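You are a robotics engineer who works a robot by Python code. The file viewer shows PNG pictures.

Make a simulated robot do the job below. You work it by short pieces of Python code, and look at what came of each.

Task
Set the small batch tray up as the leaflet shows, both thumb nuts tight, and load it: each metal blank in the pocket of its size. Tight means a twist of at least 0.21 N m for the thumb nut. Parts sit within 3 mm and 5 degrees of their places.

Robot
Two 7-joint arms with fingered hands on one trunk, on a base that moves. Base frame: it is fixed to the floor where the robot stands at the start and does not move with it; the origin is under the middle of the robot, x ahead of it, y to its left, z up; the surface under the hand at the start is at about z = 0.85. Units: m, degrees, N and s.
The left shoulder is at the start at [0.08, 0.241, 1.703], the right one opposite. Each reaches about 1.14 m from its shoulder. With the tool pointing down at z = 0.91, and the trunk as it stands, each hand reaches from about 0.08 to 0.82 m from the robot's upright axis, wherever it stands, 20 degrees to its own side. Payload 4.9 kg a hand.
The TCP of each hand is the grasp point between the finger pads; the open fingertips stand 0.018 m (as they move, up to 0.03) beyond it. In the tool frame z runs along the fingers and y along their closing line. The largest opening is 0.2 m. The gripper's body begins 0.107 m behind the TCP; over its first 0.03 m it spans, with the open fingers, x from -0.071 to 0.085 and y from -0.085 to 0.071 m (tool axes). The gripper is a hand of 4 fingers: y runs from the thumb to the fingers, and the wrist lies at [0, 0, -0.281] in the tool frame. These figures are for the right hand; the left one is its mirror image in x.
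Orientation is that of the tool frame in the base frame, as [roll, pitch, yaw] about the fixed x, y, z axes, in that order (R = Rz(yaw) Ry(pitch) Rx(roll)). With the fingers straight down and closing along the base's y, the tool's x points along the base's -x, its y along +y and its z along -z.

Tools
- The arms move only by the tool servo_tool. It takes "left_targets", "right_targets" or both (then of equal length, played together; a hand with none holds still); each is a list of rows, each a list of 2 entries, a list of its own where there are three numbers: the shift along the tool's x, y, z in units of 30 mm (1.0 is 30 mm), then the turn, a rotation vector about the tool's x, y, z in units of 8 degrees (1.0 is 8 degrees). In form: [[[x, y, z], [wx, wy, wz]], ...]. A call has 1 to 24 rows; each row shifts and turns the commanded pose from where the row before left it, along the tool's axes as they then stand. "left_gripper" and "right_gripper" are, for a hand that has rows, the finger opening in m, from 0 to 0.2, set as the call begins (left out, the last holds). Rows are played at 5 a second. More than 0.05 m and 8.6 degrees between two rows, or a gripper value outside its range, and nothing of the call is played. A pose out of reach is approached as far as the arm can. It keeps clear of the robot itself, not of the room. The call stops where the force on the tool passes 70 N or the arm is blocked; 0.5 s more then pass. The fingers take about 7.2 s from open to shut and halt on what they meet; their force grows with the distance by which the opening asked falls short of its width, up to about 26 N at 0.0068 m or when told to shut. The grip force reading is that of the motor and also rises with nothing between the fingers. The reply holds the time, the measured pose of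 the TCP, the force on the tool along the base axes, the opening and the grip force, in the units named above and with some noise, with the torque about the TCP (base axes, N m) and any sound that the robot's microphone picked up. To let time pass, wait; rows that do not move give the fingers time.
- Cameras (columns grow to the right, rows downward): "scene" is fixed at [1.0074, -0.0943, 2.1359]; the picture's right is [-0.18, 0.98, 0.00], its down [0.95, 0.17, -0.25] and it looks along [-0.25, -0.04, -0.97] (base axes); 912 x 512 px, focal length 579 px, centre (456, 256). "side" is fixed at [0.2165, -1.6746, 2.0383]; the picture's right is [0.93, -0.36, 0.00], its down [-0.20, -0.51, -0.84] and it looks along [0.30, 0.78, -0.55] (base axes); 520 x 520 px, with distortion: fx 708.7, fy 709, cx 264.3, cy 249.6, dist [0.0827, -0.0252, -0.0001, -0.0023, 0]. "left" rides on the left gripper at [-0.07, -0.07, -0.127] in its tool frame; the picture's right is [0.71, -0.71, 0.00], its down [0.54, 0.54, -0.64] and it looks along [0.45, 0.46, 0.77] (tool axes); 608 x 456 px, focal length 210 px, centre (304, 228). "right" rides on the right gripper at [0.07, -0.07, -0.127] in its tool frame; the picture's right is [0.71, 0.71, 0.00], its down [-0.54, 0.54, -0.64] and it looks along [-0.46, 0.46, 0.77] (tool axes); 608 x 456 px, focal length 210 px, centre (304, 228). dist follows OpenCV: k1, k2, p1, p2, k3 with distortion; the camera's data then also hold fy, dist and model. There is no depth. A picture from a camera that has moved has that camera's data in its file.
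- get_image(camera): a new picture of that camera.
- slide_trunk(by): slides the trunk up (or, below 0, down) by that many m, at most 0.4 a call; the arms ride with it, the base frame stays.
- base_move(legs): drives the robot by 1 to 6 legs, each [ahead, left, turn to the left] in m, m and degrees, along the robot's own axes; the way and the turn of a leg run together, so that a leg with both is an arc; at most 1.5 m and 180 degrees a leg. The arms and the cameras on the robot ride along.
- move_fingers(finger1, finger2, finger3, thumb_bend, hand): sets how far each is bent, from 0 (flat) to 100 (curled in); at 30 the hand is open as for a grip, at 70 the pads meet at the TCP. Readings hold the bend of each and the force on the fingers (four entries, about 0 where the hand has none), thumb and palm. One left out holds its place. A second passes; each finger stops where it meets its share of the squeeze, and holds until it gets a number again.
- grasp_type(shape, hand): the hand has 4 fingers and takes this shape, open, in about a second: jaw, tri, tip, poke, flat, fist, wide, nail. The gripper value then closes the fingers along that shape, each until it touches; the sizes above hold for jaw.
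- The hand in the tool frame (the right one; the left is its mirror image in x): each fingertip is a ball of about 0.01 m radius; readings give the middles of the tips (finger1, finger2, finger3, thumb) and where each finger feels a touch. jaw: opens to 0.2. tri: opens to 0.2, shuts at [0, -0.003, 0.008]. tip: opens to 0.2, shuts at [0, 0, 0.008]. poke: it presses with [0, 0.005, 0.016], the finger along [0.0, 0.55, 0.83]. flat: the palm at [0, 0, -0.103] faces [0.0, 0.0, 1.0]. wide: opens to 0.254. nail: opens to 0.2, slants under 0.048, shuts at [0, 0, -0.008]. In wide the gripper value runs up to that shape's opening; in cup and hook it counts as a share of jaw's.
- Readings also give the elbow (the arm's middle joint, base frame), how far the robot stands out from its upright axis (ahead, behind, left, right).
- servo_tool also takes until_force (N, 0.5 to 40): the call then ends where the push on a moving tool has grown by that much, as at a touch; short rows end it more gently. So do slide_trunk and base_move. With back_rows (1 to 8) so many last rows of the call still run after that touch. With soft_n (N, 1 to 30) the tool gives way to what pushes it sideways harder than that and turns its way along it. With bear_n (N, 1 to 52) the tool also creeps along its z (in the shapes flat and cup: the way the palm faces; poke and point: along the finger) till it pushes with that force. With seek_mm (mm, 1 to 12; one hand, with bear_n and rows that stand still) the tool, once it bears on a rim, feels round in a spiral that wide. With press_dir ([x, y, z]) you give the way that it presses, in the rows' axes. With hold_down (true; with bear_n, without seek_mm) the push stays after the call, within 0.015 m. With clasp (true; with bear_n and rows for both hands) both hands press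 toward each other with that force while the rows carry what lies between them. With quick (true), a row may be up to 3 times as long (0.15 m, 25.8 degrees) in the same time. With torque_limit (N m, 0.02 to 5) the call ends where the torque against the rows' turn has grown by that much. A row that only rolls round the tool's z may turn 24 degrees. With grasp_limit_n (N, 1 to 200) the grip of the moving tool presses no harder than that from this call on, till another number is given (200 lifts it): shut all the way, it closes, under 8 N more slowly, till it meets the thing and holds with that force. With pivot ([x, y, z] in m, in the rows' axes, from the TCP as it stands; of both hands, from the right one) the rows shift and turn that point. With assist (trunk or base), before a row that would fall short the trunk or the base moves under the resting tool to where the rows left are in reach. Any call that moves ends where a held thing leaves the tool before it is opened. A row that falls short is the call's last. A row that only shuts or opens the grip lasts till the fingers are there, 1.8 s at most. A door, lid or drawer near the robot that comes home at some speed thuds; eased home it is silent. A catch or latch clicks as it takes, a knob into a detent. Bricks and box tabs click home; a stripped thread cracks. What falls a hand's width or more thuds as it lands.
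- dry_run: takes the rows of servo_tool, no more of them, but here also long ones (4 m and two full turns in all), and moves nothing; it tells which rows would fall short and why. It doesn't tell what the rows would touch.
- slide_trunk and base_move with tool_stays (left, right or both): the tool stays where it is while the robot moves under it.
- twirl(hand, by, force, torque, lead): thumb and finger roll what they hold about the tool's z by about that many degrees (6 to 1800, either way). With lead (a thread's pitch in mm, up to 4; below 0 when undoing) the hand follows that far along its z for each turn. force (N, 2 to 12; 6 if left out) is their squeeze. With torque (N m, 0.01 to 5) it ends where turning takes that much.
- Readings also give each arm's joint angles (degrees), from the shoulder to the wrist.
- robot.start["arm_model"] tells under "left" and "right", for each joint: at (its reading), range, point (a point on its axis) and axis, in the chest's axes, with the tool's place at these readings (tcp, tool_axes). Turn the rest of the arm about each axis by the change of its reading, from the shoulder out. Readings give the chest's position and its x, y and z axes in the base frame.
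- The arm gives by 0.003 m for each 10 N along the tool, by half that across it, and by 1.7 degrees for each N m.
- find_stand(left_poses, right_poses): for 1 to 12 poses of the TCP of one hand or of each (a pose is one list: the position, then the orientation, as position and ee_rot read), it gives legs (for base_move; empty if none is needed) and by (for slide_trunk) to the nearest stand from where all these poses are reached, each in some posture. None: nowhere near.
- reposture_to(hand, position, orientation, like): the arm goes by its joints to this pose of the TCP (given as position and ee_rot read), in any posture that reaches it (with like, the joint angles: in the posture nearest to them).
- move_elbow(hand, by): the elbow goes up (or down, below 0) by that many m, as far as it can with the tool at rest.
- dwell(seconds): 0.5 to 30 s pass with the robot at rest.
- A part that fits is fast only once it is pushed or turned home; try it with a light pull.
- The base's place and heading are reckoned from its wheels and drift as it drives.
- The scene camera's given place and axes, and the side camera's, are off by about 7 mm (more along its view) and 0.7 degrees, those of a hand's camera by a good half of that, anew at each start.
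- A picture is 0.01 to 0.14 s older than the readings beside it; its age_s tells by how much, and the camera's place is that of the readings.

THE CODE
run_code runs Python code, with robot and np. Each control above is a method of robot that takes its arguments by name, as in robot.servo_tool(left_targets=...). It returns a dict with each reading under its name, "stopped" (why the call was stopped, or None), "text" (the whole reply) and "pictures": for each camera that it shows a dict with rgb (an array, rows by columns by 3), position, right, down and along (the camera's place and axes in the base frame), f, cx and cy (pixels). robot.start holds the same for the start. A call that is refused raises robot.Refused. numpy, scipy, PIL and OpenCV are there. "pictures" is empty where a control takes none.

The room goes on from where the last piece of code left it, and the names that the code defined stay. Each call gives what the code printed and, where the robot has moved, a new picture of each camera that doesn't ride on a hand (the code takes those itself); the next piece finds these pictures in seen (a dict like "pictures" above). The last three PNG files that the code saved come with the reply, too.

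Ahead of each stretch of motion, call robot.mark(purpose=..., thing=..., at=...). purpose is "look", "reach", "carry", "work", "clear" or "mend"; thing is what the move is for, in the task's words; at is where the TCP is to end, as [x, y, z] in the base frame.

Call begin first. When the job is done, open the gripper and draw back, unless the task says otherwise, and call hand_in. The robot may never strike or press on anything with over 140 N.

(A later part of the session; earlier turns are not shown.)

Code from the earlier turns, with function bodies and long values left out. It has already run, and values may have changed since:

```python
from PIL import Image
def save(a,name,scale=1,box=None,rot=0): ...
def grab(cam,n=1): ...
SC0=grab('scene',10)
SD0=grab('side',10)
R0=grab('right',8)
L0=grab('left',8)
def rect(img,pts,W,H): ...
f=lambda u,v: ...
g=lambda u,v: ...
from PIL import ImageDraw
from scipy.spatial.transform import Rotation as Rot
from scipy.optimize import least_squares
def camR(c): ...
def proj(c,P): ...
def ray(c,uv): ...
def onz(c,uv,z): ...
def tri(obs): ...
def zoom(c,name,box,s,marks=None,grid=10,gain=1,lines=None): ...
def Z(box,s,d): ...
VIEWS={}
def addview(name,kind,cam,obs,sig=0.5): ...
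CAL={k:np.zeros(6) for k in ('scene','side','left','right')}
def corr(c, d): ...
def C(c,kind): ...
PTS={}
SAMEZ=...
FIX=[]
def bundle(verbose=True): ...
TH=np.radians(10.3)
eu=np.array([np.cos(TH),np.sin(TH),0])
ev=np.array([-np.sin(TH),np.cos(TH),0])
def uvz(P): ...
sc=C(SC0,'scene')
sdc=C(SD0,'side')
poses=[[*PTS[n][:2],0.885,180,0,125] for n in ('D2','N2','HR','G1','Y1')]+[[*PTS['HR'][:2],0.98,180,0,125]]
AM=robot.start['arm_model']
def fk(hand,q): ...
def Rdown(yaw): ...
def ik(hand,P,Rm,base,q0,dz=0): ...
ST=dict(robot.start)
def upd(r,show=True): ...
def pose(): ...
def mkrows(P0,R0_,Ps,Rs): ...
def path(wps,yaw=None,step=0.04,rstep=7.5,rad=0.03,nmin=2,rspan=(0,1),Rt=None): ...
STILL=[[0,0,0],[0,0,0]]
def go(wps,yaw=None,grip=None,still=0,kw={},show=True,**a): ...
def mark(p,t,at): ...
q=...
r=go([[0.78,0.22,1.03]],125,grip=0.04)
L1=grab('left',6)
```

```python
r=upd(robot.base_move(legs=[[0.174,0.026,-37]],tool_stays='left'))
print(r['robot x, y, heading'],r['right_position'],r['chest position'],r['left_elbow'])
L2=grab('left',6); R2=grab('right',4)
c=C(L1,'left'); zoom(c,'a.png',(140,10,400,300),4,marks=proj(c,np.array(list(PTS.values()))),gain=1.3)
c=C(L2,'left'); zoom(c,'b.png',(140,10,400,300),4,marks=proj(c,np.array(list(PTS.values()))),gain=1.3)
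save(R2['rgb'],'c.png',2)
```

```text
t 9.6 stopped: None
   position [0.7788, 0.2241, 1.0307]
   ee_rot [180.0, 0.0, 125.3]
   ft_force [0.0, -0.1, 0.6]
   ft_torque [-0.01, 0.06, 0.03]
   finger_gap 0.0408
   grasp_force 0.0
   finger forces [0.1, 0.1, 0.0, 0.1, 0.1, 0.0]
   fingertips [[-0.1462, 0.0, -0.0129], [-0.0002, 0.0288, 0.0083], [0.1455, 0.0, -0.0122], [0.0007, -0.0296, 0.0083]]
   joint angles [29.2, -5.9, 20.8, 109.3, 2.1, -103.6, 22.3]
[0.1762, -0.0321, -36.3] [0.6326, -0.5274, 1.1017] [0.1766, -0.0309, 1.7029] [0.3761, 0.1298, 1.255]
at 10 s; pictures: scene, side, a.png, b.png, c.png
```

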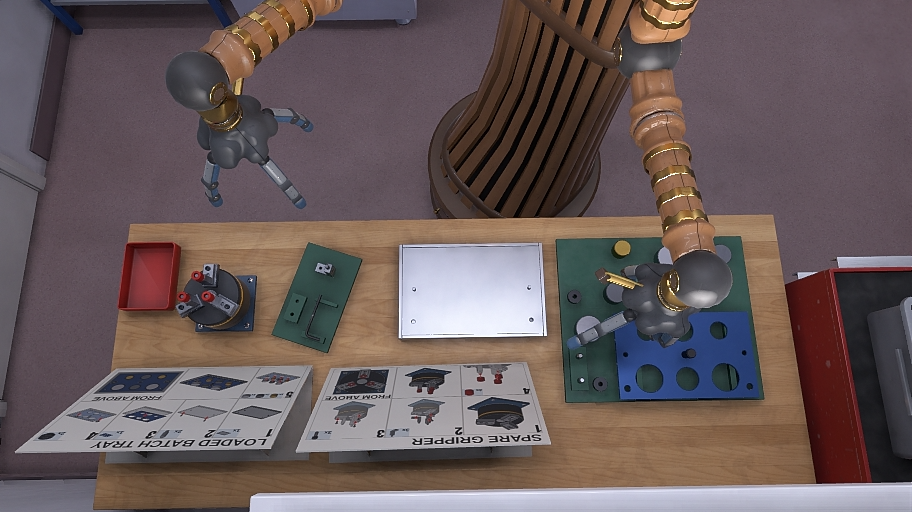

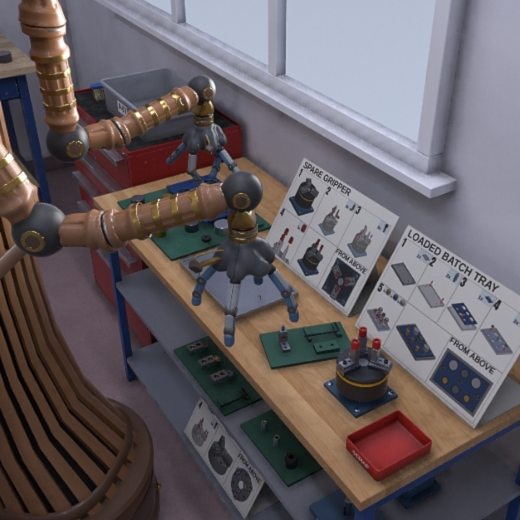

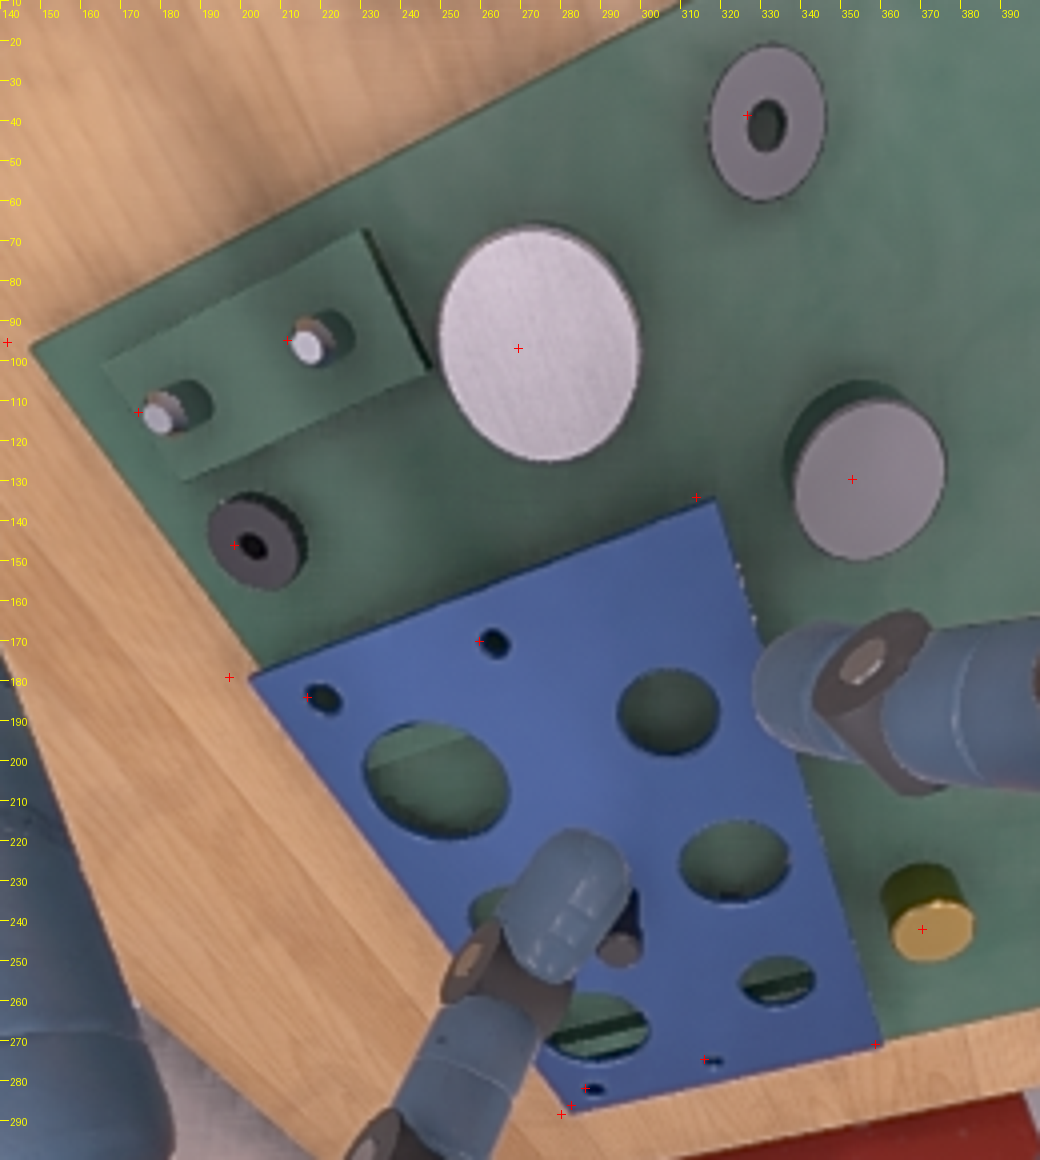

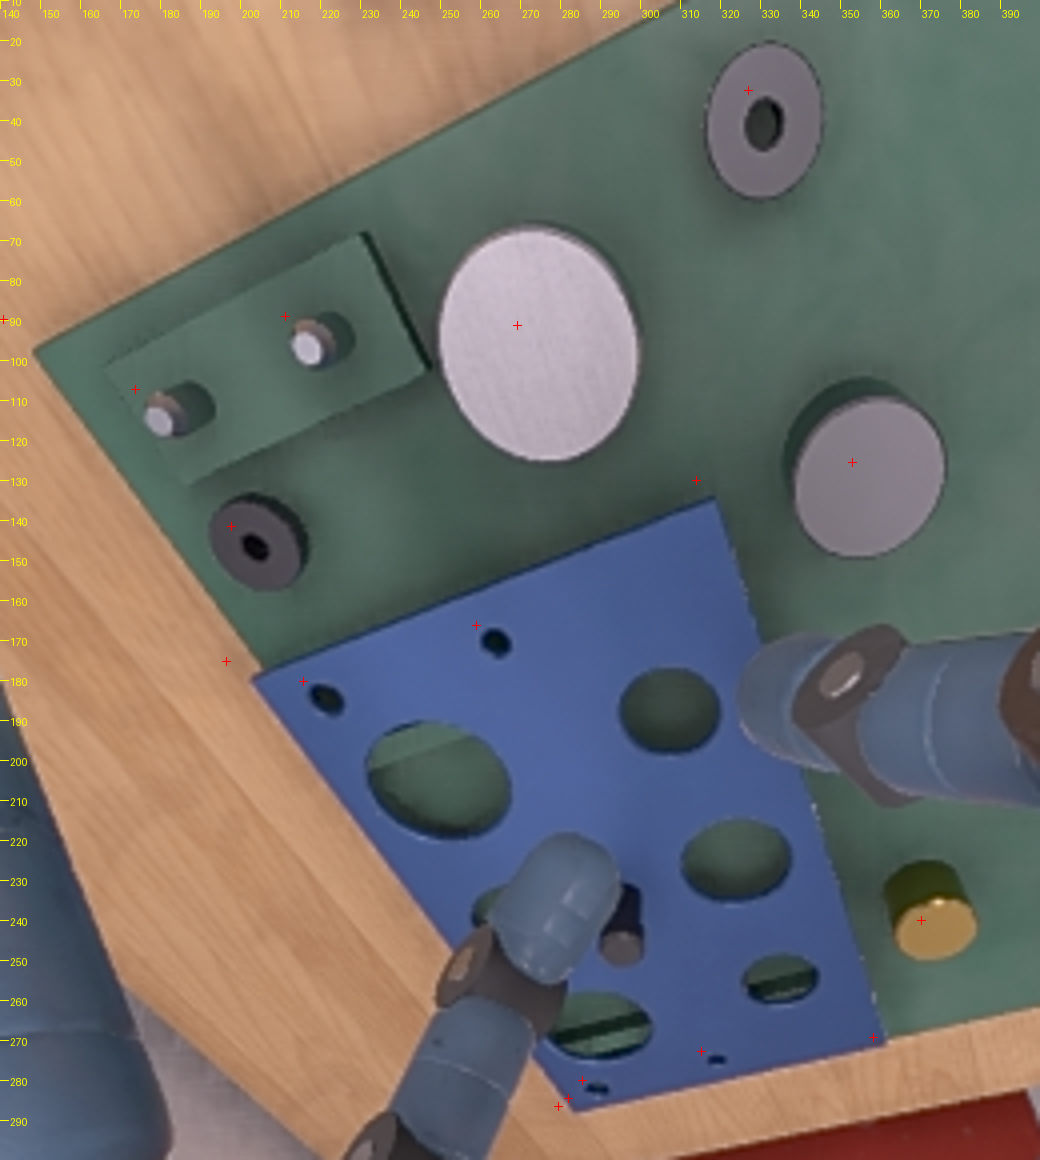

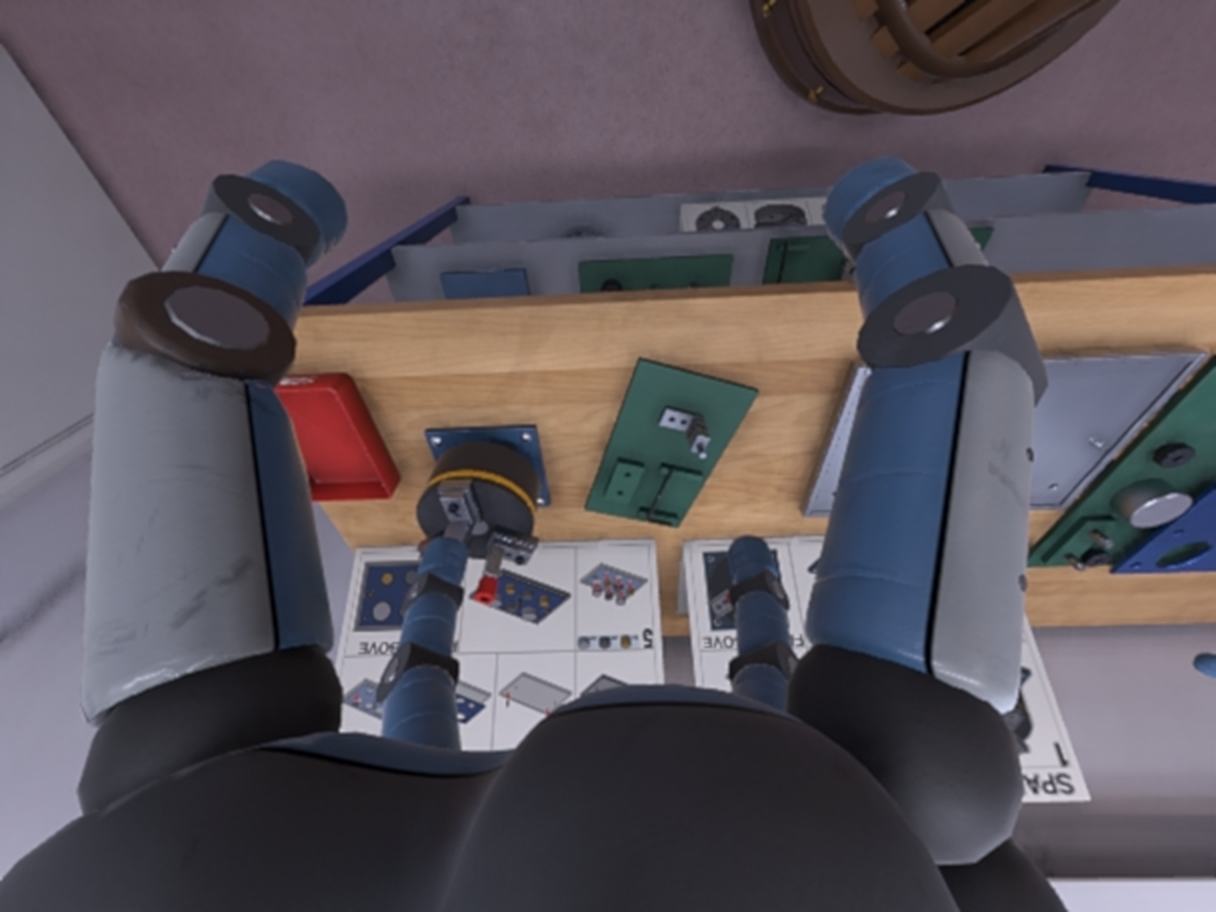

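```python
from scipy.ndimage import map_coordinates, gaussian_filter1d
DR=np.zeros(3)
def drift(c,d):
    Rz=Rot.from_euler('z',d[2]).as_matrix(); o=dict(c); c0=np.array([0.17,-0.03,0])
    o['position']=Rz@(c['position']-c0)+c0+[d[0],d[1],0]
    for k in('right','down','along'): o[k]=Rz@c[k]
    return o
PRE={'SC0','SD0','R0','L0','L1'}
def C(c,kind,pre=False):
    o=corr(c,CAL[kind])
    return drift(o,DR) if (pre or kind in('scene','side')) else o
VC={}
def bundle(verbose=True,only=None):
    global DR
    kinds=list(CAL); vn=[k for k,v in VIEWS.items() if v['kind'] in('left','right')]
    names=sorted({n for v in VIEWS.values() for n in v['obs']})
    x0=[np.concatenate([CAL[k] for k in kinds]),np.zeros(6*len(vn))]
    for n in names:
        if n not in PTS:
            o=[(C(v['cam'],v['kind'],k in PRE),v['obs'][n]) for k,v in VIEWS.items() if n in v['obs']]
            PTS[n]=tri(o)[0] if len(o)>1 else onz(o[0][0],o[0][1],0.87)
        x0.append(PTS[n])
    x0=np.concatenate(x0+[DR]); off=24+6*len(vn)
    def res(x,rep=0):
        P={n:x[off+3*i:off+3+3*i] for i,n in enumerate(names)}; r=[x[-3:]/[.005,.005,.01]]
        for i,k in enumerate(kinds):
            s=1 if k in('scene','side') else .55
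            r+=[x[6*i:6*i+3]/(s*np.array([.005,.005,.012])),x[6*i+3:6*i+6]/(s*np.radians(.5))]
        for j,k in enumerate(vn): r+=[x[24+6*j:27+6*j]/0.0003,x[27+6*j:30+6*j]/np.radians(0.06)]
        for k,v in VIEWS.items():
            i=kinds.index(v['kind']); d=x[6*i:6*i+6].copy(); dv=np.zeros(6)
            if k in vn: j=vn.index(k); dv=x[24+6*j:30+6*j]; d+=dv
            c=corr(v['cam'],d)
            if k in PRE or v['kind'] in('scene','side'): c=drift(c,x[-3:])
            e=proj(c,np.array([P[n] for n in v['obs']]))-np.array(list(v['obs'].values()))
            if rep: VC[k]=c
            if rep>1: print(k,'rms',round(np.sqrt((e**2).mean()),2),(dv[:3]*1000).round(1),np.degrees(dv[3:]).round(2),{n:ee.round(1).tolist() for n,ee in zip(v['obs'],e) if np.abs(ee).max()>2*v['sig']})
            r.append(e.ravel()/v['sig'])
        for g_ in SAMEZ:
            z=np.array([P[n][2] for n in g_ if n in P]); 
            if len(z): r.append((z-z.mean())/0.0001)
        for n,p,s in FIX: r.append((P[n]-p)/s)
        r.append(np.array([(P[n][2]-0.87)/1. for n in names]))
        return np.concatenate(r)
    s=least_squares(res,x0,x_scale=1e-3,loss='soft_l1',f_scale=2,max_nfev=25)
    for i,k in enumerate(kinds): CAL[k]=s.x[6*i:6*i+6]
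    DR=s.x[-3:]
    cov=np.linalg.inv(s.jac.T@s.jac); sd_=np.sqrt(np.diag(cov))
    for i,n in enumerate(names): PTS[n]=s.x[off+3*i:off+3+3*i]
    res(s.x,2 if verbose else 1)
    if verbose:
        print('drift',DR[:2]*1000,np.degrees(DR[2]))
        for k in kinds: print(k,CAL[k][:3]*1000,np.degrees(CAL[k][3:]))
    for i,n in enumerate(names):
        if (only is None and verbose) or (only and n in only): print(n,PTS[n],(sd_[off+3*i:off+3+3*i]*1000).round(1))
def samp(c,P):
    uv=proj(c,P.reshape(-1,3))-.5
    return np.stack([map_coordinates(c['rgb'][:,:,k].astype(float),[uv[:,1],uv[:,0]],order=3,mode='nearest') for k in range(3)],-1).reshape(*P.shape[:-1],3)
def circ(c,P,r,w=0.002,angs=None,fixr=False,it=2,ax=np.eye(3)):
    P=np.array(P,float); a=np.radians(np.arange(0,360,6) if angs is None else angs)
    D=np.outer(np.cos(a),ax[:,0])+np.outer(np.sin(a),ax[:,1])
    for _ in range(it):
        rr=r+np.linspace(-w,w,61)
        I=samp(c,P+D[:,None,:]*rr[None,:,None])
        G=np.linalg.norm(gaussian_filter1d(I,2,axis=1,order=1),axis=2); j=G.argmax(1)
        ok=(j>2)&(j<58); E=np.c_[np.cos(a),np.sin(a)][ok]*rr[j[ok]][:,None]
        s=least_squares(lambda x:np.linalg.norm(E-x[:2],axis=1)-(r if fixr else x[2]),[0,0,r],loss='cauchy',f_scale=0.0002,x_scale=1e-3)
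        P=P+ax[:,:2]@s.x[:2]; r=r if fixr else s.x[2]; w=w*0.7
    return P,r,np.median(np.abs(s.fun)),ok.mean()
def ring(c,P,r,ax=np.eye(3)):
    a=np.linspace(0,2*np.pi,49); return proj(c,np.array(P)+r*(np.outer(np.cos(a),ax[:,0])+np.outer(np.sin(a),ax[:,1])))
def ortho(c,P,half,name=None,n=800,gain=1.3,rings=()):
    # top view: up = +x, left = +y
    t=np.linspace(half,-half,n); X,Y=np.meshgrid(t,t,indexing='ij')
    I=samp(c,np.stack([X+P[0],Y+P[1],X*0+P[2]],-1)).clip(0,255)
    im=Image.fromarray((255*(I/255)**(1/gain)).astype(np.uint8)); d=ImageDraw.Draw(im); k=n/2/half
    d.line([(n/2-6,n/2),(n/2+6,n/2)],fill='red'); d.line([(n/2,n/2-6),(n/2,n/2+6)],fill='red')
    for Q,r in rings:
        x=n/2-(Q[1]-P[1])*k;y=n/2-(Q[0]-P[0])*k; d.ellipse([x-r*k,y-r*k,x+r*k,y+r*k],outline='red')
    if name: im.save(name)
    return im
RAD=dict(N1=.015,N2=.015,W1=.0275,W2=.0275,G1=.0225,G2=.0225,Y1=.018,Y2=.018,D1=.0035,D2=.0035,psR=.005,pdR=.0065,psL=.005,pdL=.0065)
def refine(view,names):
    v=VIEWS[view]; c=C(v['cam'],v['kind'],view in PRE)
    for n in names:
        P0=onz(c,v['obs'][n],PTS[n][2]) if n in v['obs'] else PTS[n]
        P,r,e,ok=circ(c,P0,RAD[n],min(0.003,RAD[n]*.5)); uv=proj(c,P)[0]
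        print(view,n,'d %.1f e %.2f ok %.2f'%(r*2000,e*1000,ok),'shift px',(uv-proj(c,P0)[0]).round(1))
        v['obs'][n]=uv
addview('L1','left',L1,Z((140,10),4,dict(matD=(29,347),D1=(307,347),D2=(158,418),N1=(767,126),N2=(252,546),W2=(541,349),G2=(869,481),plA=(715,499),plD=(249,678),plB=(883,1044),plC=(572,1113),psR=(495,644),pdR=(324,699),psL=(714,1061),pdL=(594,1089),Y2=(932,931))),0.3)
addview('L2','left',L2,Z((140,10),4,dict(matD=(32,351),D1=(307,349),D2=(159,421),N1=(764,124),N2=(255,547),W2=(540,349),G2=(869,478),plA=(715,498),plD=(252,679),plB=(887,1042),plC=(575,1112),psR=(496,643),pdR=(327,700),psL=(717,1060),pdL=(597,1089),Y2=(935,930))),0.3)
VIEWS['L1']['obs']['Y1']=np.array([445.5,117.])
refine('L1',['N1','N2','W2','G2','Y1','Y2','D1','psR','pdR']); refine('L2',['N1','N2','W2','G2','Y2','D1','psR','pdR'])
refine('L0',['Y2','W1','G1','psL','pdL']); refine('SC0',['W1','W2','G1','G2','Y1','Y2'])
bundle()
print({k:v for k,v in seen['scene'].items() if k!='rgb'})
```

```text
L1 N1 d 28.0 e 0.07 ok 1.00 shift px [0.  0.1]
L1 N2 d 28.8 e 0.35 ok 1.00 shift px [0.6 0.5]
L1 W2 d 53.0 e 0.08 ok 1.00 shift px [-0.2  1.5]
L1 G2 d 43.4 e 0.07 ok 1.00 shift px [0.1 1.2]
L1 Y1 d 33.6 e 0.24 ok 1.00 shift px [0.6 1.8]
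L1 Y2 d 36.1 e 0.30 ok 1.00 shift px [0.3 0.4]
L1 D1 d 7.3 e 0.08 ok 1.00 shift px [0.1 0.1]
L1 psR d 10.9 e 0.16 ok 1.00 shift px [-0.1  0.2]
L1 pdR d 12.4 e 0.20 ok 1.00 shift px [0.3 0.1]
L2 N1 d 28.1 e 0.07 ok 1.00 shift px [0.1 0.2]
L2 N2 d 28.8 e 0.25 ok 1.00 shift px [-0.1  0.2]
L2 W2 d 53.4 e 0.07 ok 1.00 shift px [-0.2  1.5]
L2 G2 d 43.6 e 0.07 ok 1.00 shift px [-0.   1.3]
L2 Y2 d 36.6 e 0.28 ok 1.00 shift px [0.1 0.2]
L2 D1 d 7.3 e 0.05 ok 1.00 shift px [ 0.1 -0.1]
L2 psR d 10.8 e 0.15 ok 1.00 shift px [-0.   0.2]
L2 pdR d 12.0 e 0.20 ok 1.00 shift px [ 0.1 -0.2]
L0 Y2 d 33.6 e 0.12 ok 1.00 shift px [-0.1  0.5]
L0 W1 d 53.8 e 0.08 ok 1.00 shift px [-0.3  1.3]
L0 G1 d 43.6 e 0.16 ok 1.00 shift px [-0.   0.8]
L0 psL d 11.1 e 0.17 ok 1.00 shift px [0.  0.1]
L0 pdL d 13.3 e 0.17 ok 1.00 shift px [0.2 0.7]
SC0 W1 d 53.8 e 0.20 ok 1.00 shift px [-0. -0.]
SC0 W2 d 53.8 e 0.14 ok 1.00 shift px [ 0.1 -0.1]
SC0 G1 d 43.6 e 0.25 ok 1.00 shift px [0.1 0.1]
SC0 G2 d 43.6 e 0.19 ok 1.00 shift px [-0.1  0.1]
SC0 Y1 d 33.9 e 0.24 ok 1.00 shift px [-0.   0.1]
SC0 Y2 d 34.4 e 0.20 ok 1.00 shift px [-0.  0.]
SC0 rms 0.16 [0. 0. 0.] [0. 0. 0.] {}
R0 rms 0.28 [ 0. -0.  0.] [0.01 0.   0.01] {'D2': [-0.4, 1.1]}
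SD0 rms 0.27 [0. 0. 0.] [0. 0. 0.] {}
L0 rms 0.18 [0.  0.1 0. ] [-0.01  0.01 -0.01] {}
L1 rms 0.13 [-0.1  0.2 -0.3] [-0.02 -0.03 -0.02] {}
L2 rms 0.16 [ 0.  -0.2  0.3] [0.03 0.01 0.02] {}
drift [ 2.8753 -2.178 ] 0.6211274433579609
scene [ 2.5219  2.7585 19.7812] [-0.2625  0.0017  0.7168]
side [ 4.4062 -2.8387 -5.75  ] [0.2666 0.224  0.5335]
left [-4.0035  1.1336  2.6498] [-0.0339 -0.2512 -0.0966]
right [ 3.8521 -0.2751  0.2978] [0.2476 0.0942 0.2227]
D1 [0.8659 0.1489 0.8943] [1.9 1.4 3.2]
D2 [0.9146 0.1582 0.8943] [2.1 1.5 3.2]
G1 [0.5938 0.4256 0.8895] [1.5 1.6 3.3]
G2 [0.7171 0.2101 0.8895] [1.4 1.2 3.3]
HL [0.8045 0.0401 0.8676] [1.8 1.6 3.2]
HR [ 0.8527 -0.2106  0.8676] [2.2 2.3 3.2]
N1 [0.7395 0.1246 0.877 ] [1.4 1.3 3.3]
N2 [0.914  0.2006 0.877 ] [2.1 1.6 3.3]
W1 [0.6203 0.3172 0.8903] [1.3 1.4 3.3]
W2 [0.8056 0.1613 0.8903] [1.7 1.3 3.3]
Y1 [0.6171 0.2124 0.8906] [1.2 1.2 3.4]
Y2 [0.6902 0.4017 0.8906] [1.5 1.6 3.4]
matA [0.6132 0.0701 0.8595] [1.3 1.4 3.3]
matB [0.5338 0.4785 0.8595] [1.5 1.7 3.3]
matC [0.8838 0.547  0.8595] [2.3 2.1 3.3]
matD [0.9623 0.138  0.8595] [2.3 1.7 3.3]
pdL [0.8652 0.5067 0.8782] [2.1 2.  3.3]
pdR [0.9133 0.2562 0.8782] [2.1 1.6 3.3]
plA [0.7629 0.21   0.8782] [1.5 1.3 3.3]
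plB [0.7082 0.4934 0.8782] [1.7 1.7 3.3]
plC [0.8835 0.5273 0.8782] [2.2 2.1 3.3]
plD [0.937  0.2438 0.8782] [2.2 1.6 3.3]
psL [0.7973 0.4918 0.8782] [1.9 1.8 3.3]
psR [0.8451 0.2455 0.8782] [1.8 1.4 3.3]
trA [ 0.6897 -0.2741  0.8713] [1.9 2.4 3.1]
trB [0.6301 0.038  0.8713] [1.4 1.5 3.1]
trC [0.8342 0.0774 0.8713] [1.8 1.6 3.1]
trD [ 0.8942 -0.2347  0.8713] [2.3 2.4 3.1]
{'position': array([ 1.0073, -0.0943,  2.1359]), 'right': array([-0.1755,  0.9845,  0.    ]), 'down': array([ 0.9523,  0.1698, -0.2535]), 'along': array([-0.2496, -0.0445, -0.9673]), 'f': 579.3, 'cx': 456.0, 'cy': 256.0, 'age_s': 0.09}
at 10 s; pictures: none, as the robot has not moved
```

```python
mark('reach','dowel',[0.866,0.149,0.895])
go([[PTS['D1'][0],PTS['D1'][1],0.932]],125,grip=0.03)
L3=grab('left',8)
def ball(c,P,r):
    d=P-c['position']; D=np.linalg.norm(d); d/=D; a=np.cross(d,[0.3,0.1,1]); a/=np.linalg.norm(a); b=np.cross(d,a)
    return ring(c,P,r/np.sqrt(1-(r/D)**2),np.c_[a,b,d])
def tips(S=None,h='left'):
    S=S or ST; R=Rot.from_euler('xyz',S[h+'_ee_rot'],degrees=True).as_matrix()
    return np.array(S[h+'_fingertips'])@R.T+S[h+'_position']
S3=dict(ST)
c=C(L3,'left'); zoom(c,'a.png',(0,0,608,456),2,marks=proj(c,np.array(list(PTS.values()))),gain=1.3,grid=50)
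zoom(c,'b.png',(220,130,370,270),8,marks=proj(c,np.array(list(PTS.values()))),gain=1.3,lines=[ball(c,t,.01) for t in tips()])
SD3=grab('side',6); c=C(SD3,'side'); zoom(c,'c.png',(170,140,320,360),5,lines=[ball(c,t,.01) for t in list(tips())+list(tips(h='right'))],gain=1.3)
```

```text
t 11.5 stopped: None
   position [0.8654, 0.149, 0.932]
   ee_rot [180.0, 0.1, 125.1]
   ft_force [-0.9, 0.7, 1.2]
   ft_torque [-0.08, -0.07, -0.1]
   finger_gap 0.0302
   grasp_force 0.1
   finger forces [1.1, 0.0, 0.0, 0.0, 0.0, 0.0]
   fingertips [[-0.1452, 0.0, -0.0115], [0.0001, 0.0254, 0.0082], [0.145, -0.0005, -0.0123], [-0.0002, -0.0249, 0.0082]]
   joint angles [25.0, 3.8, 16.6, 86.0, -1.0, -89.3, 29.9]
  extra {'left_touch': [[-0.1543, 0.0057, -0.0099], None, None, None], "left joints allow a turn about the tool's z of": [200.0, -140.0]}
at 12 s; pictures: scene, side, a.png, b.png, c.png
```

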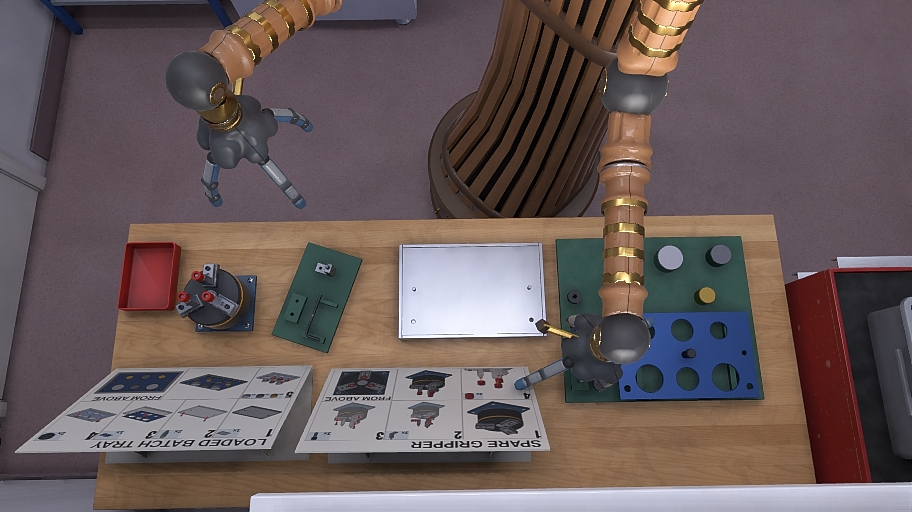

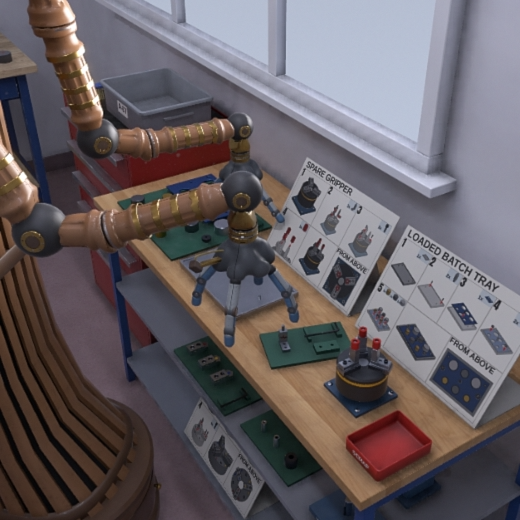

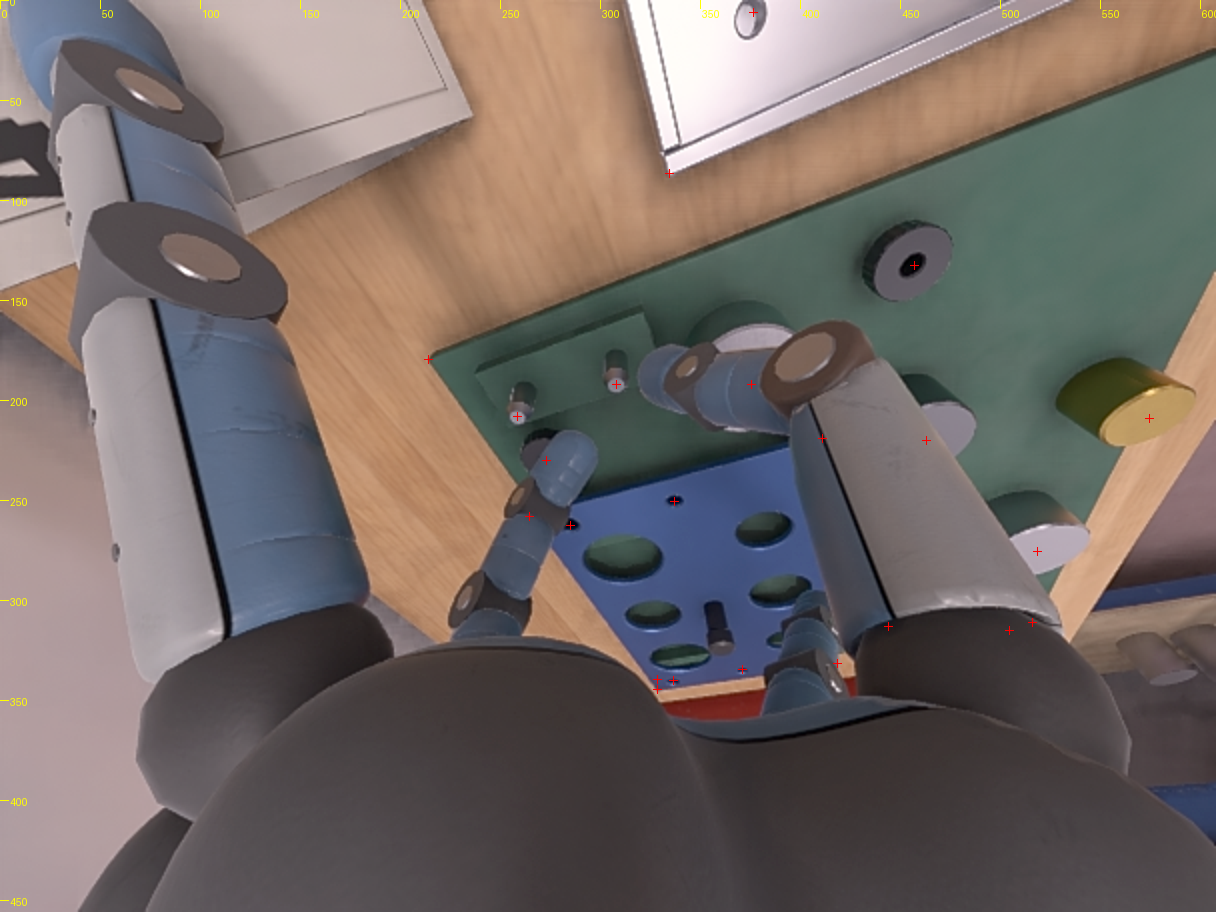

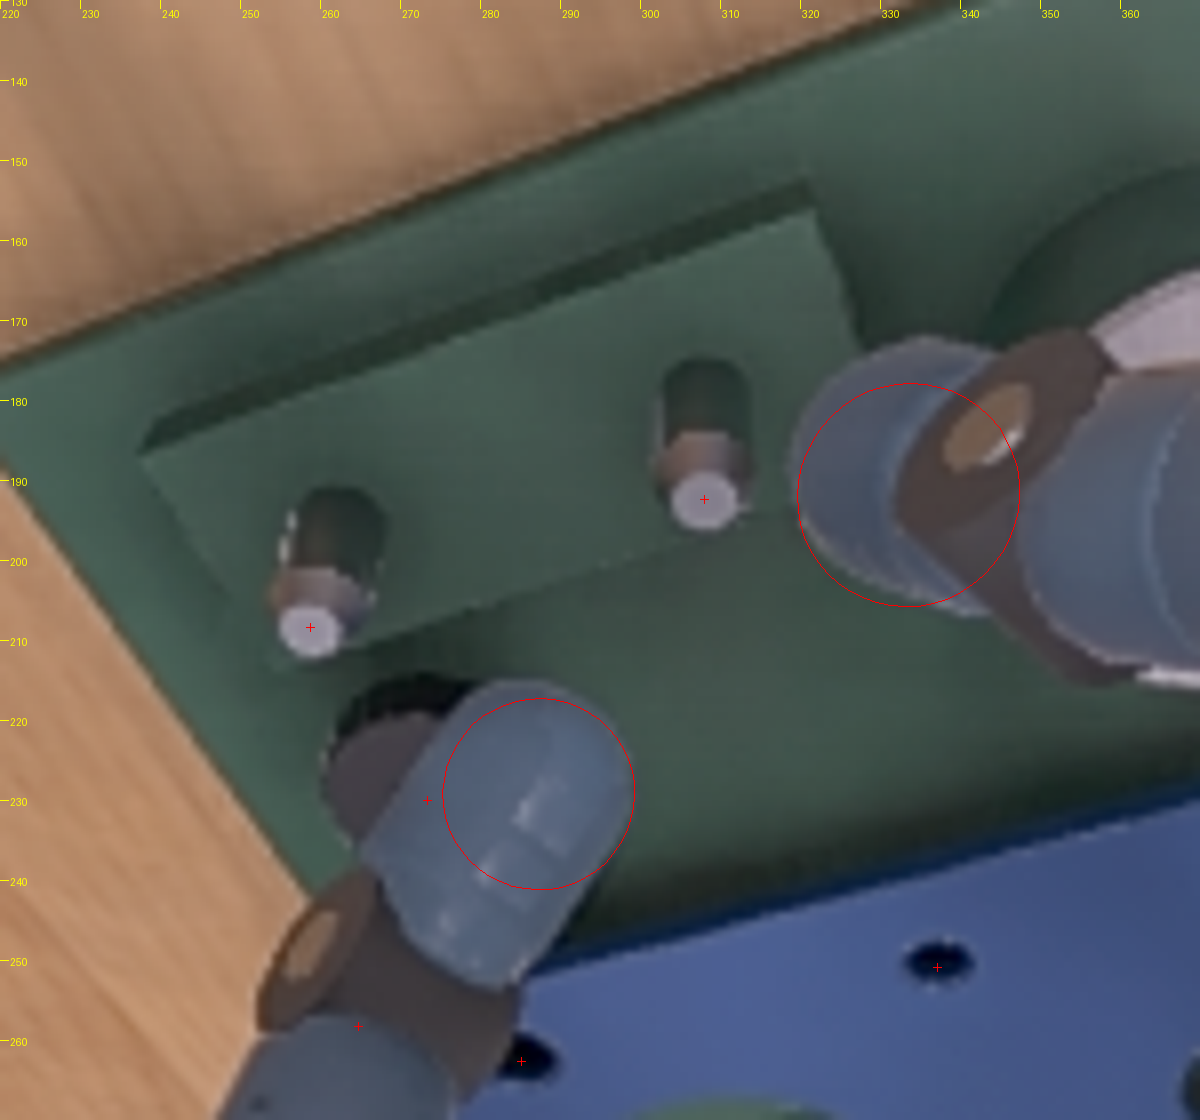

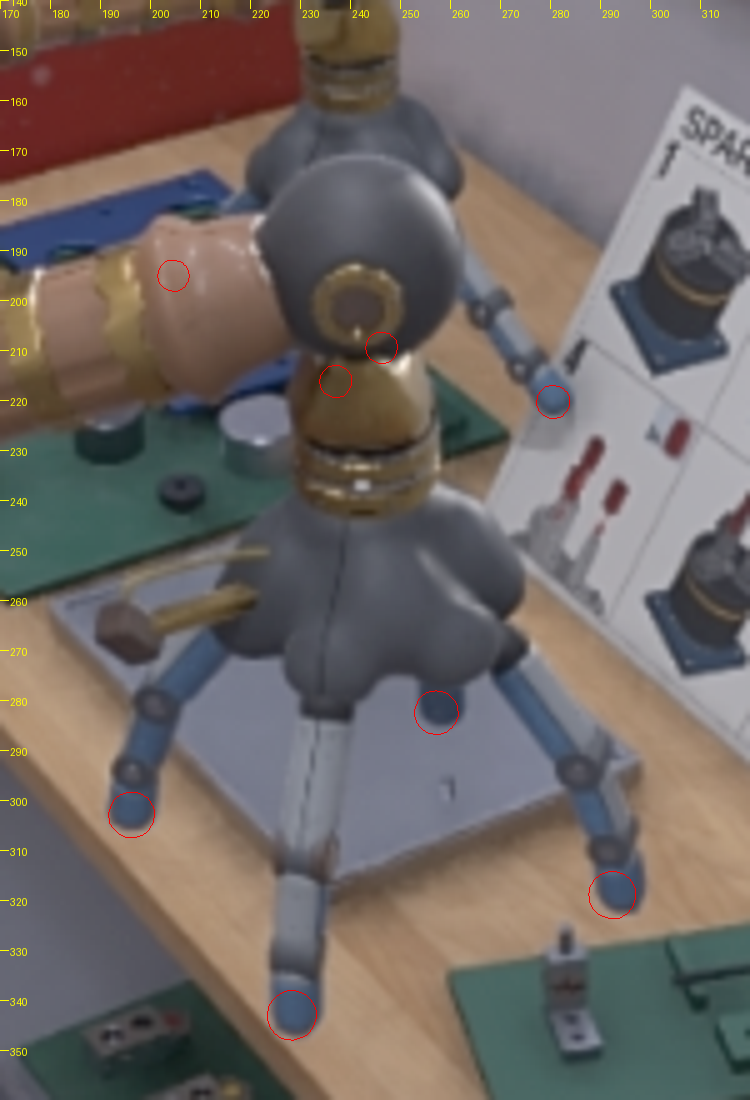

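```python
TH=np.radians(10.95); eu=np.array([np.cos(TH),np.sin(TH),0]); ev=np.array([-np.sin(TH),np.cos(TH),0])
sc=C(SC0,'scene'); LB=uvz(onz(sc,(527,362),0.856)); print('leaflet corner',LB)
def clear(P,yaw,shape='tip',gap=0.03):
    R=Rdown(yaw); g=gap/2+.01
    if shape=='tip': pts=[[s*x,0,z] for s in(1,-1) for x,z in((.146,-.012),(.11,-.06),(.07,-.11))]+[[0,s*y,z] for s in(1,-1) for y,z in((g,.008),(g+.035,-.05),(.07,-.11))]
    else: pts=[[a*y,b*y,z] for a,b in((1,0),(-1,0),(0,1),(0,-1)) for y,z in((g,.008),(g+.035,-.05),(.07,-.11))]
    W=np.array(pts+[[-.075,-.075,-.127]])@R.T+P; out={}
    q=np.array([uvz(w) for w in W]); n=np.array([-.864,0,.504])
    d=(q-LB)@n; dv=np.maximum(q[:,1]-LB[1],0); out['leaflet']=np.hypot(np.where(dv>0,d,np.maximum(d,0)),dv).min()-.012
    out['sill']=(1.097-q[:,0]).min()-.012
    for k,(Q,r) in OBST().items():
        if np.linalg.norm(Q[:2]-P[:2])<.01: continue
        out[k]=np.hypot(np.maximum(np.linalg.norm(W[:,:2]-Q[:2],axis=1)-r,0),np.maximum(W[:,2]-Q[2],0)).min()-.012
    return {k:round(float(v),3) for k,v in out.items() if v<0.03}
NOW={}
def OBST():
    o={k:(NOW.get(k,PTS[k]),r) for k,r in dict(W1=.027,W2=.027,G1=.022,G2=.022,Y1=.017,Y2=.017,N1=.014,N2=.014,D1=.005,D2=.005).items()}
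    o['knob']=(NOW.get('knob',(PTS['psL']+PTS['psR'])/2+[0,0,.04]),.01); return o
for yaw in (125,90,80,75,65):
    print(yaw,[(n,clear(np.r_[PTS[n][:2],z],yaw)) for n,z in (('D1',.892),('D2',.892),('HL',.888),('HR',.888))])
mark('reach','dowel',[0.866,0.149,0.895])
go([[PTS['D1'][0],PTS['D1'][1],0.920]],80,rspan=(0,0.9))
L4=grab('left',8); S4=dict(ST)
c=C(L4,'left'); zoom(c,'a.png',(0,0,608,456),2,marks=proj(c,np.array(list(PTS.values()))),gain=1.3,grid=50)
zoom(c,'b.png',(220,130,370,270),8,marks=proj(c,np.array(list(PTS.values()))),gain=1.3,lines=[ball(c,t,.01) for t in tips()])
```

```text
leaflet corner [ 0.8867 -0.1256  0.856 ]
125 [('D1', {'leaflet': -0.012, 'W2': 0.009, 'N2': 0.021, 'D2': 0.012}), ('D2', {'leaflet': -0.012, 'N2': 0.01, 'D1': 0.012}), ('HL', {'G2': 0.018, 'N1': 0.023}), ('HR', {})]
90 [('D1', {'W2': -0.002, 'D2': 0.008}), ('D2', {'leaflet': 0.0, 'N2': 0.024, 'D1': 0.008}), ('HL', {'W2': -0.002}), ('HR', {})]
80 [('D1', {'W2': -0.002, 'D2': 0.011}), ('D2', {'leaflet': 0.022, 'N2': 0.02, 'D1': 0.011}), ('HL', {'W2': -0.001}), ('HR', {})]
75 [('D1', {'W2': -0.002, 'D2': 0.012}), ('D2', {'N2': 0.018, 'D1': 0.012}), ('HL', {'W2': 0.006, 'D1': 0.023}), ('HR', {})]
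65 [('D1', {'W2': -0.001, 'D2': 0.016}), ('D2', {'N2': 0.014, 'D1': 0.016}), ('HL', {'W2': 0.024, 'D1': 0.007}), ('HR', {'leaflet': 0.014})]
t 14.3 stopped: None
   position [0.8639, 0.1488, 0.9224]
   ee_rot [-179.8, -0.2, 80.0]
   ft_force [0.2, 0.5, 0.4]
   ft_torque [0.04, 0.01, 0.02]
   finger_gap 0.0302
   grasp_force 0.0
   finger forces [0.1, 0.0, 0.0, 0.1, 0.0, 0.1]
   fingertips [[-0.1442, 0.0, -0.0124], [0.0001, 0.0254, 0.0082], [0.145, -0.0005, -0.0123], [-0.0002, -0.0249, 0.0082]]
   joint angles [26.6, 3.9, 14.9, 84.2, -1.1, -87.8, -15.1]
  extra {"left joints allow a turn about the tool's z of": [150.0, -190.0]}
at 14 s; pictures: scene, side, a.png, b.png
```

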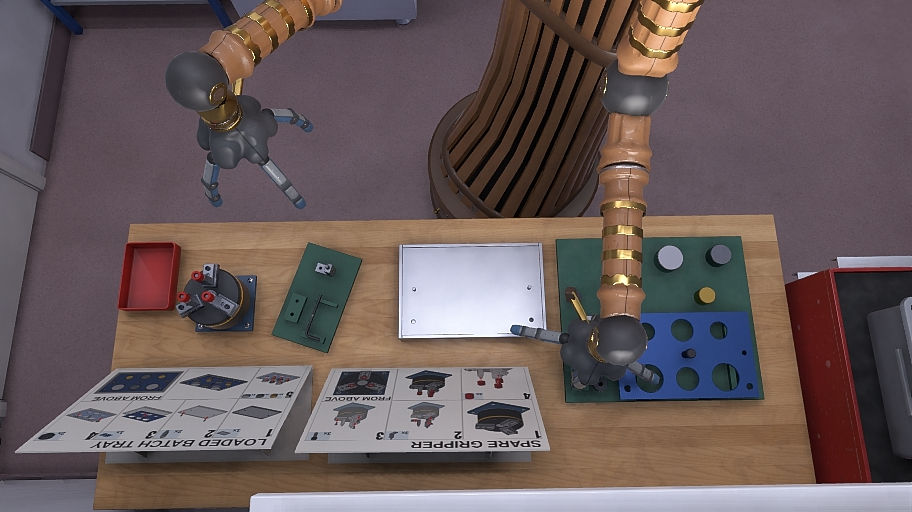

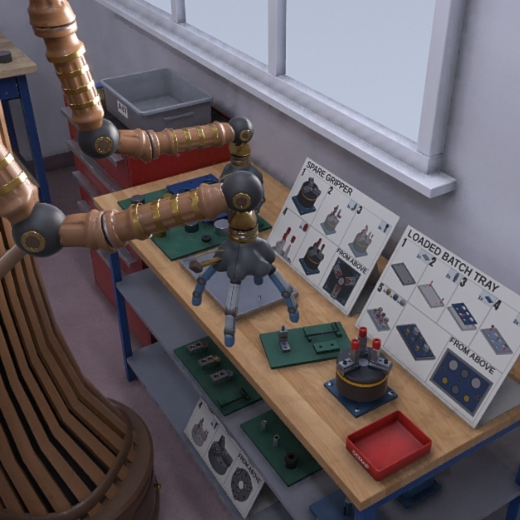

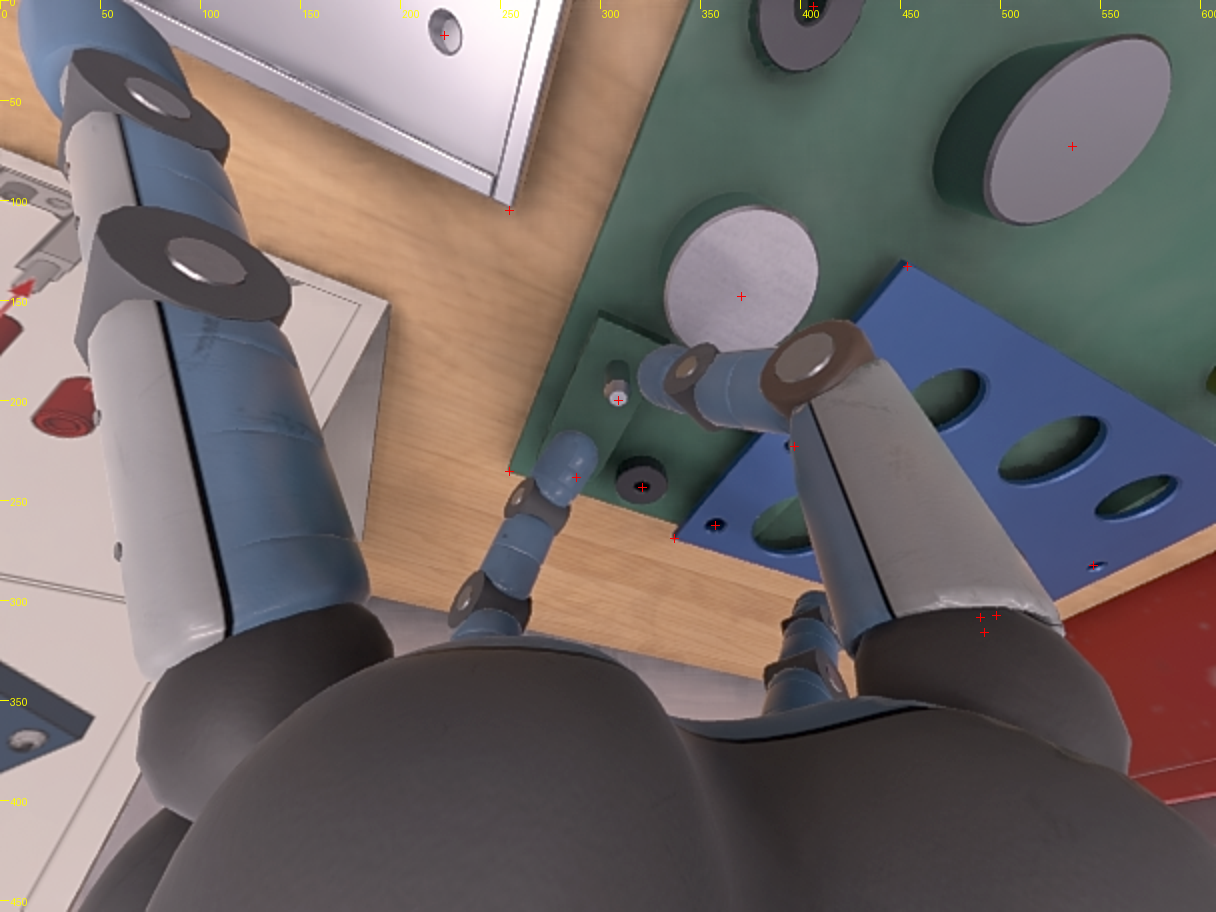

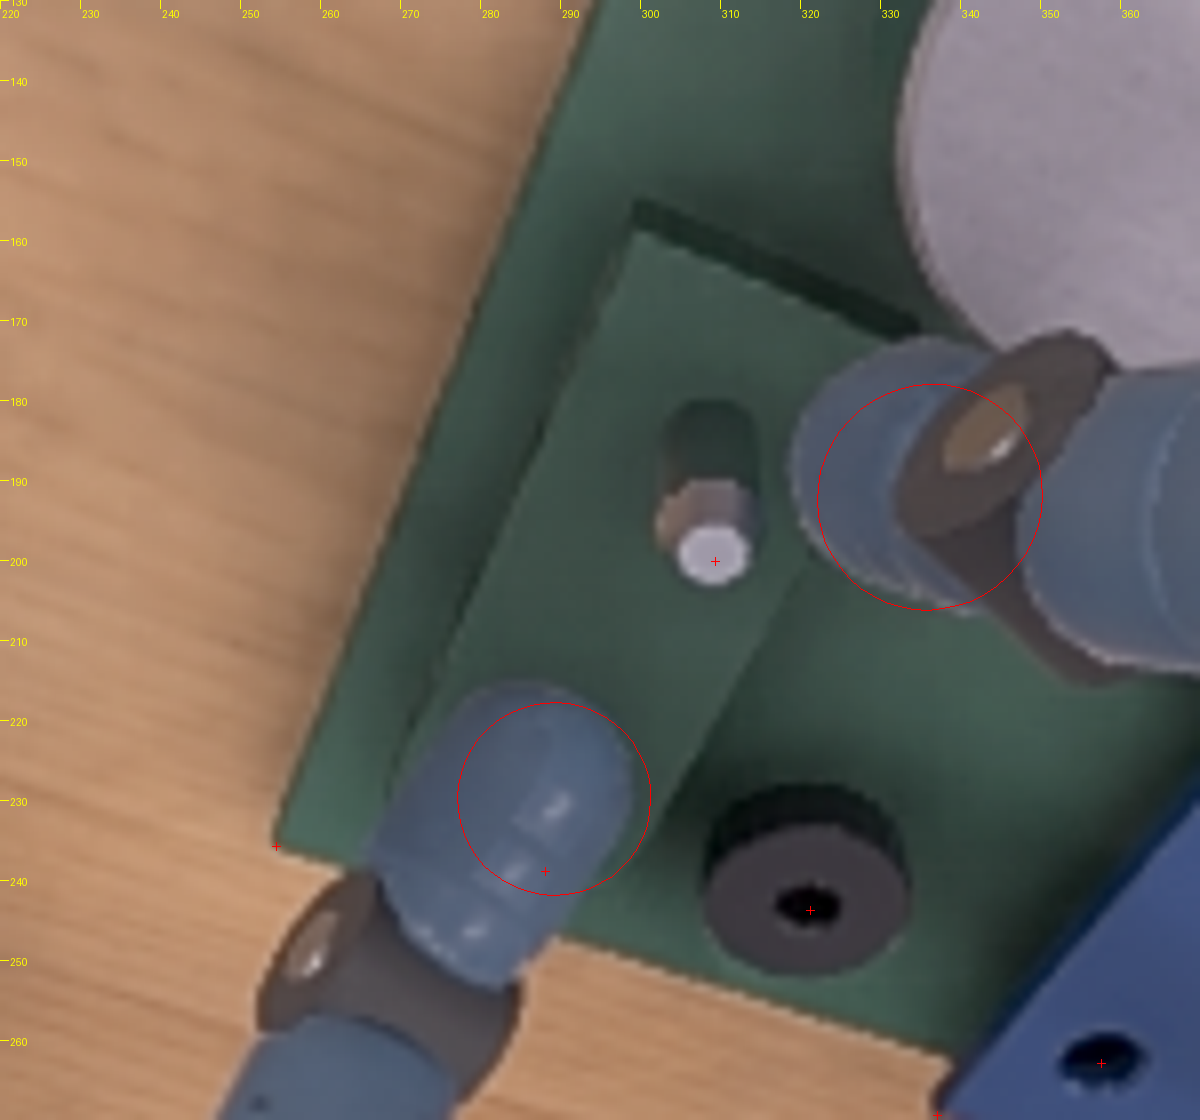

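```python
ps=[robot.get_image(camera='left') for _ in range(4)]
print(ps[0]['text'])
for p in ps: q=p['pictures']['left']; print(q['position'],q['right'],q['along'])
for cam,S in ((L0,robot.start),(L3,S3),(L4,S4)):
    R=Rot.from_euler('xyz',S['left_ee_rot'],degrees=True).as_matrix()
    print(R.T@(cam['position']-S['left_position']),(camR(cam)@R).ravel())
R=Rot.from_euler('xyz',robot.start['right_ee_rot'],degrees=True).as_matrix(); print(R.T@(R0['position']-robot.start['right_position']),(camR(R0)@R).ravel())
c=C(L3,'left'); zoom(c,'a.png',(300,0,608,240),4,gain=1.2)
zoom(c,'b.png',(270,235,420,355),8,gain=1.4)
c=C(L4,'left'); zoom(c,'c.png',(180,0,300,115),8,gain=1.0)
```

```text
taken
[0.7842 0.0914 1.0478] [-0.5735  0.8192  0.0031] [ 0.5264  0.3715 -0.7648]
[0.7842 0.0914 1.0478] [-0.5735  0.8192  0.0031] [ 0.5264  0.3715 -0.7648]
[0.7842 0.0914 1.0478] [-0.5735  0.8192  0.0031] [ 0.5264  0.3715 -0.7648]
[0.7842 0.0914 1.0478] [-0.5735  0.8192  0.0031] [ 0.5264  0.3715 -0.7648]
[-0.0692 -0.071  -0.1281] [ 0.7083 -0.706   0.0007  0.5418  0.543  -0.6416  0.4527  0.4547  0.767 ]
[-0.0694 -0.0704 -0.1269] [ 0.7063 -0.7079  0.0002  0.5415  0.54   -0.6443  0.4561  0.4553  0.7647]
[-0.0699 -0.069  -0.1254] [ 0.7072 -0.707   0.0018  0.5416  0.5399 -0.6443  0.4546  0.4566  0.7648]
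[ 0.0706 -0.0688 -0.1279] [ 0.7058  0.7085  0.0042 -0.5397  0.5415 -0.6447 -0.459   0.4528  0.7645]
at 14 s; pictures: a.png, b.png, c.png
```

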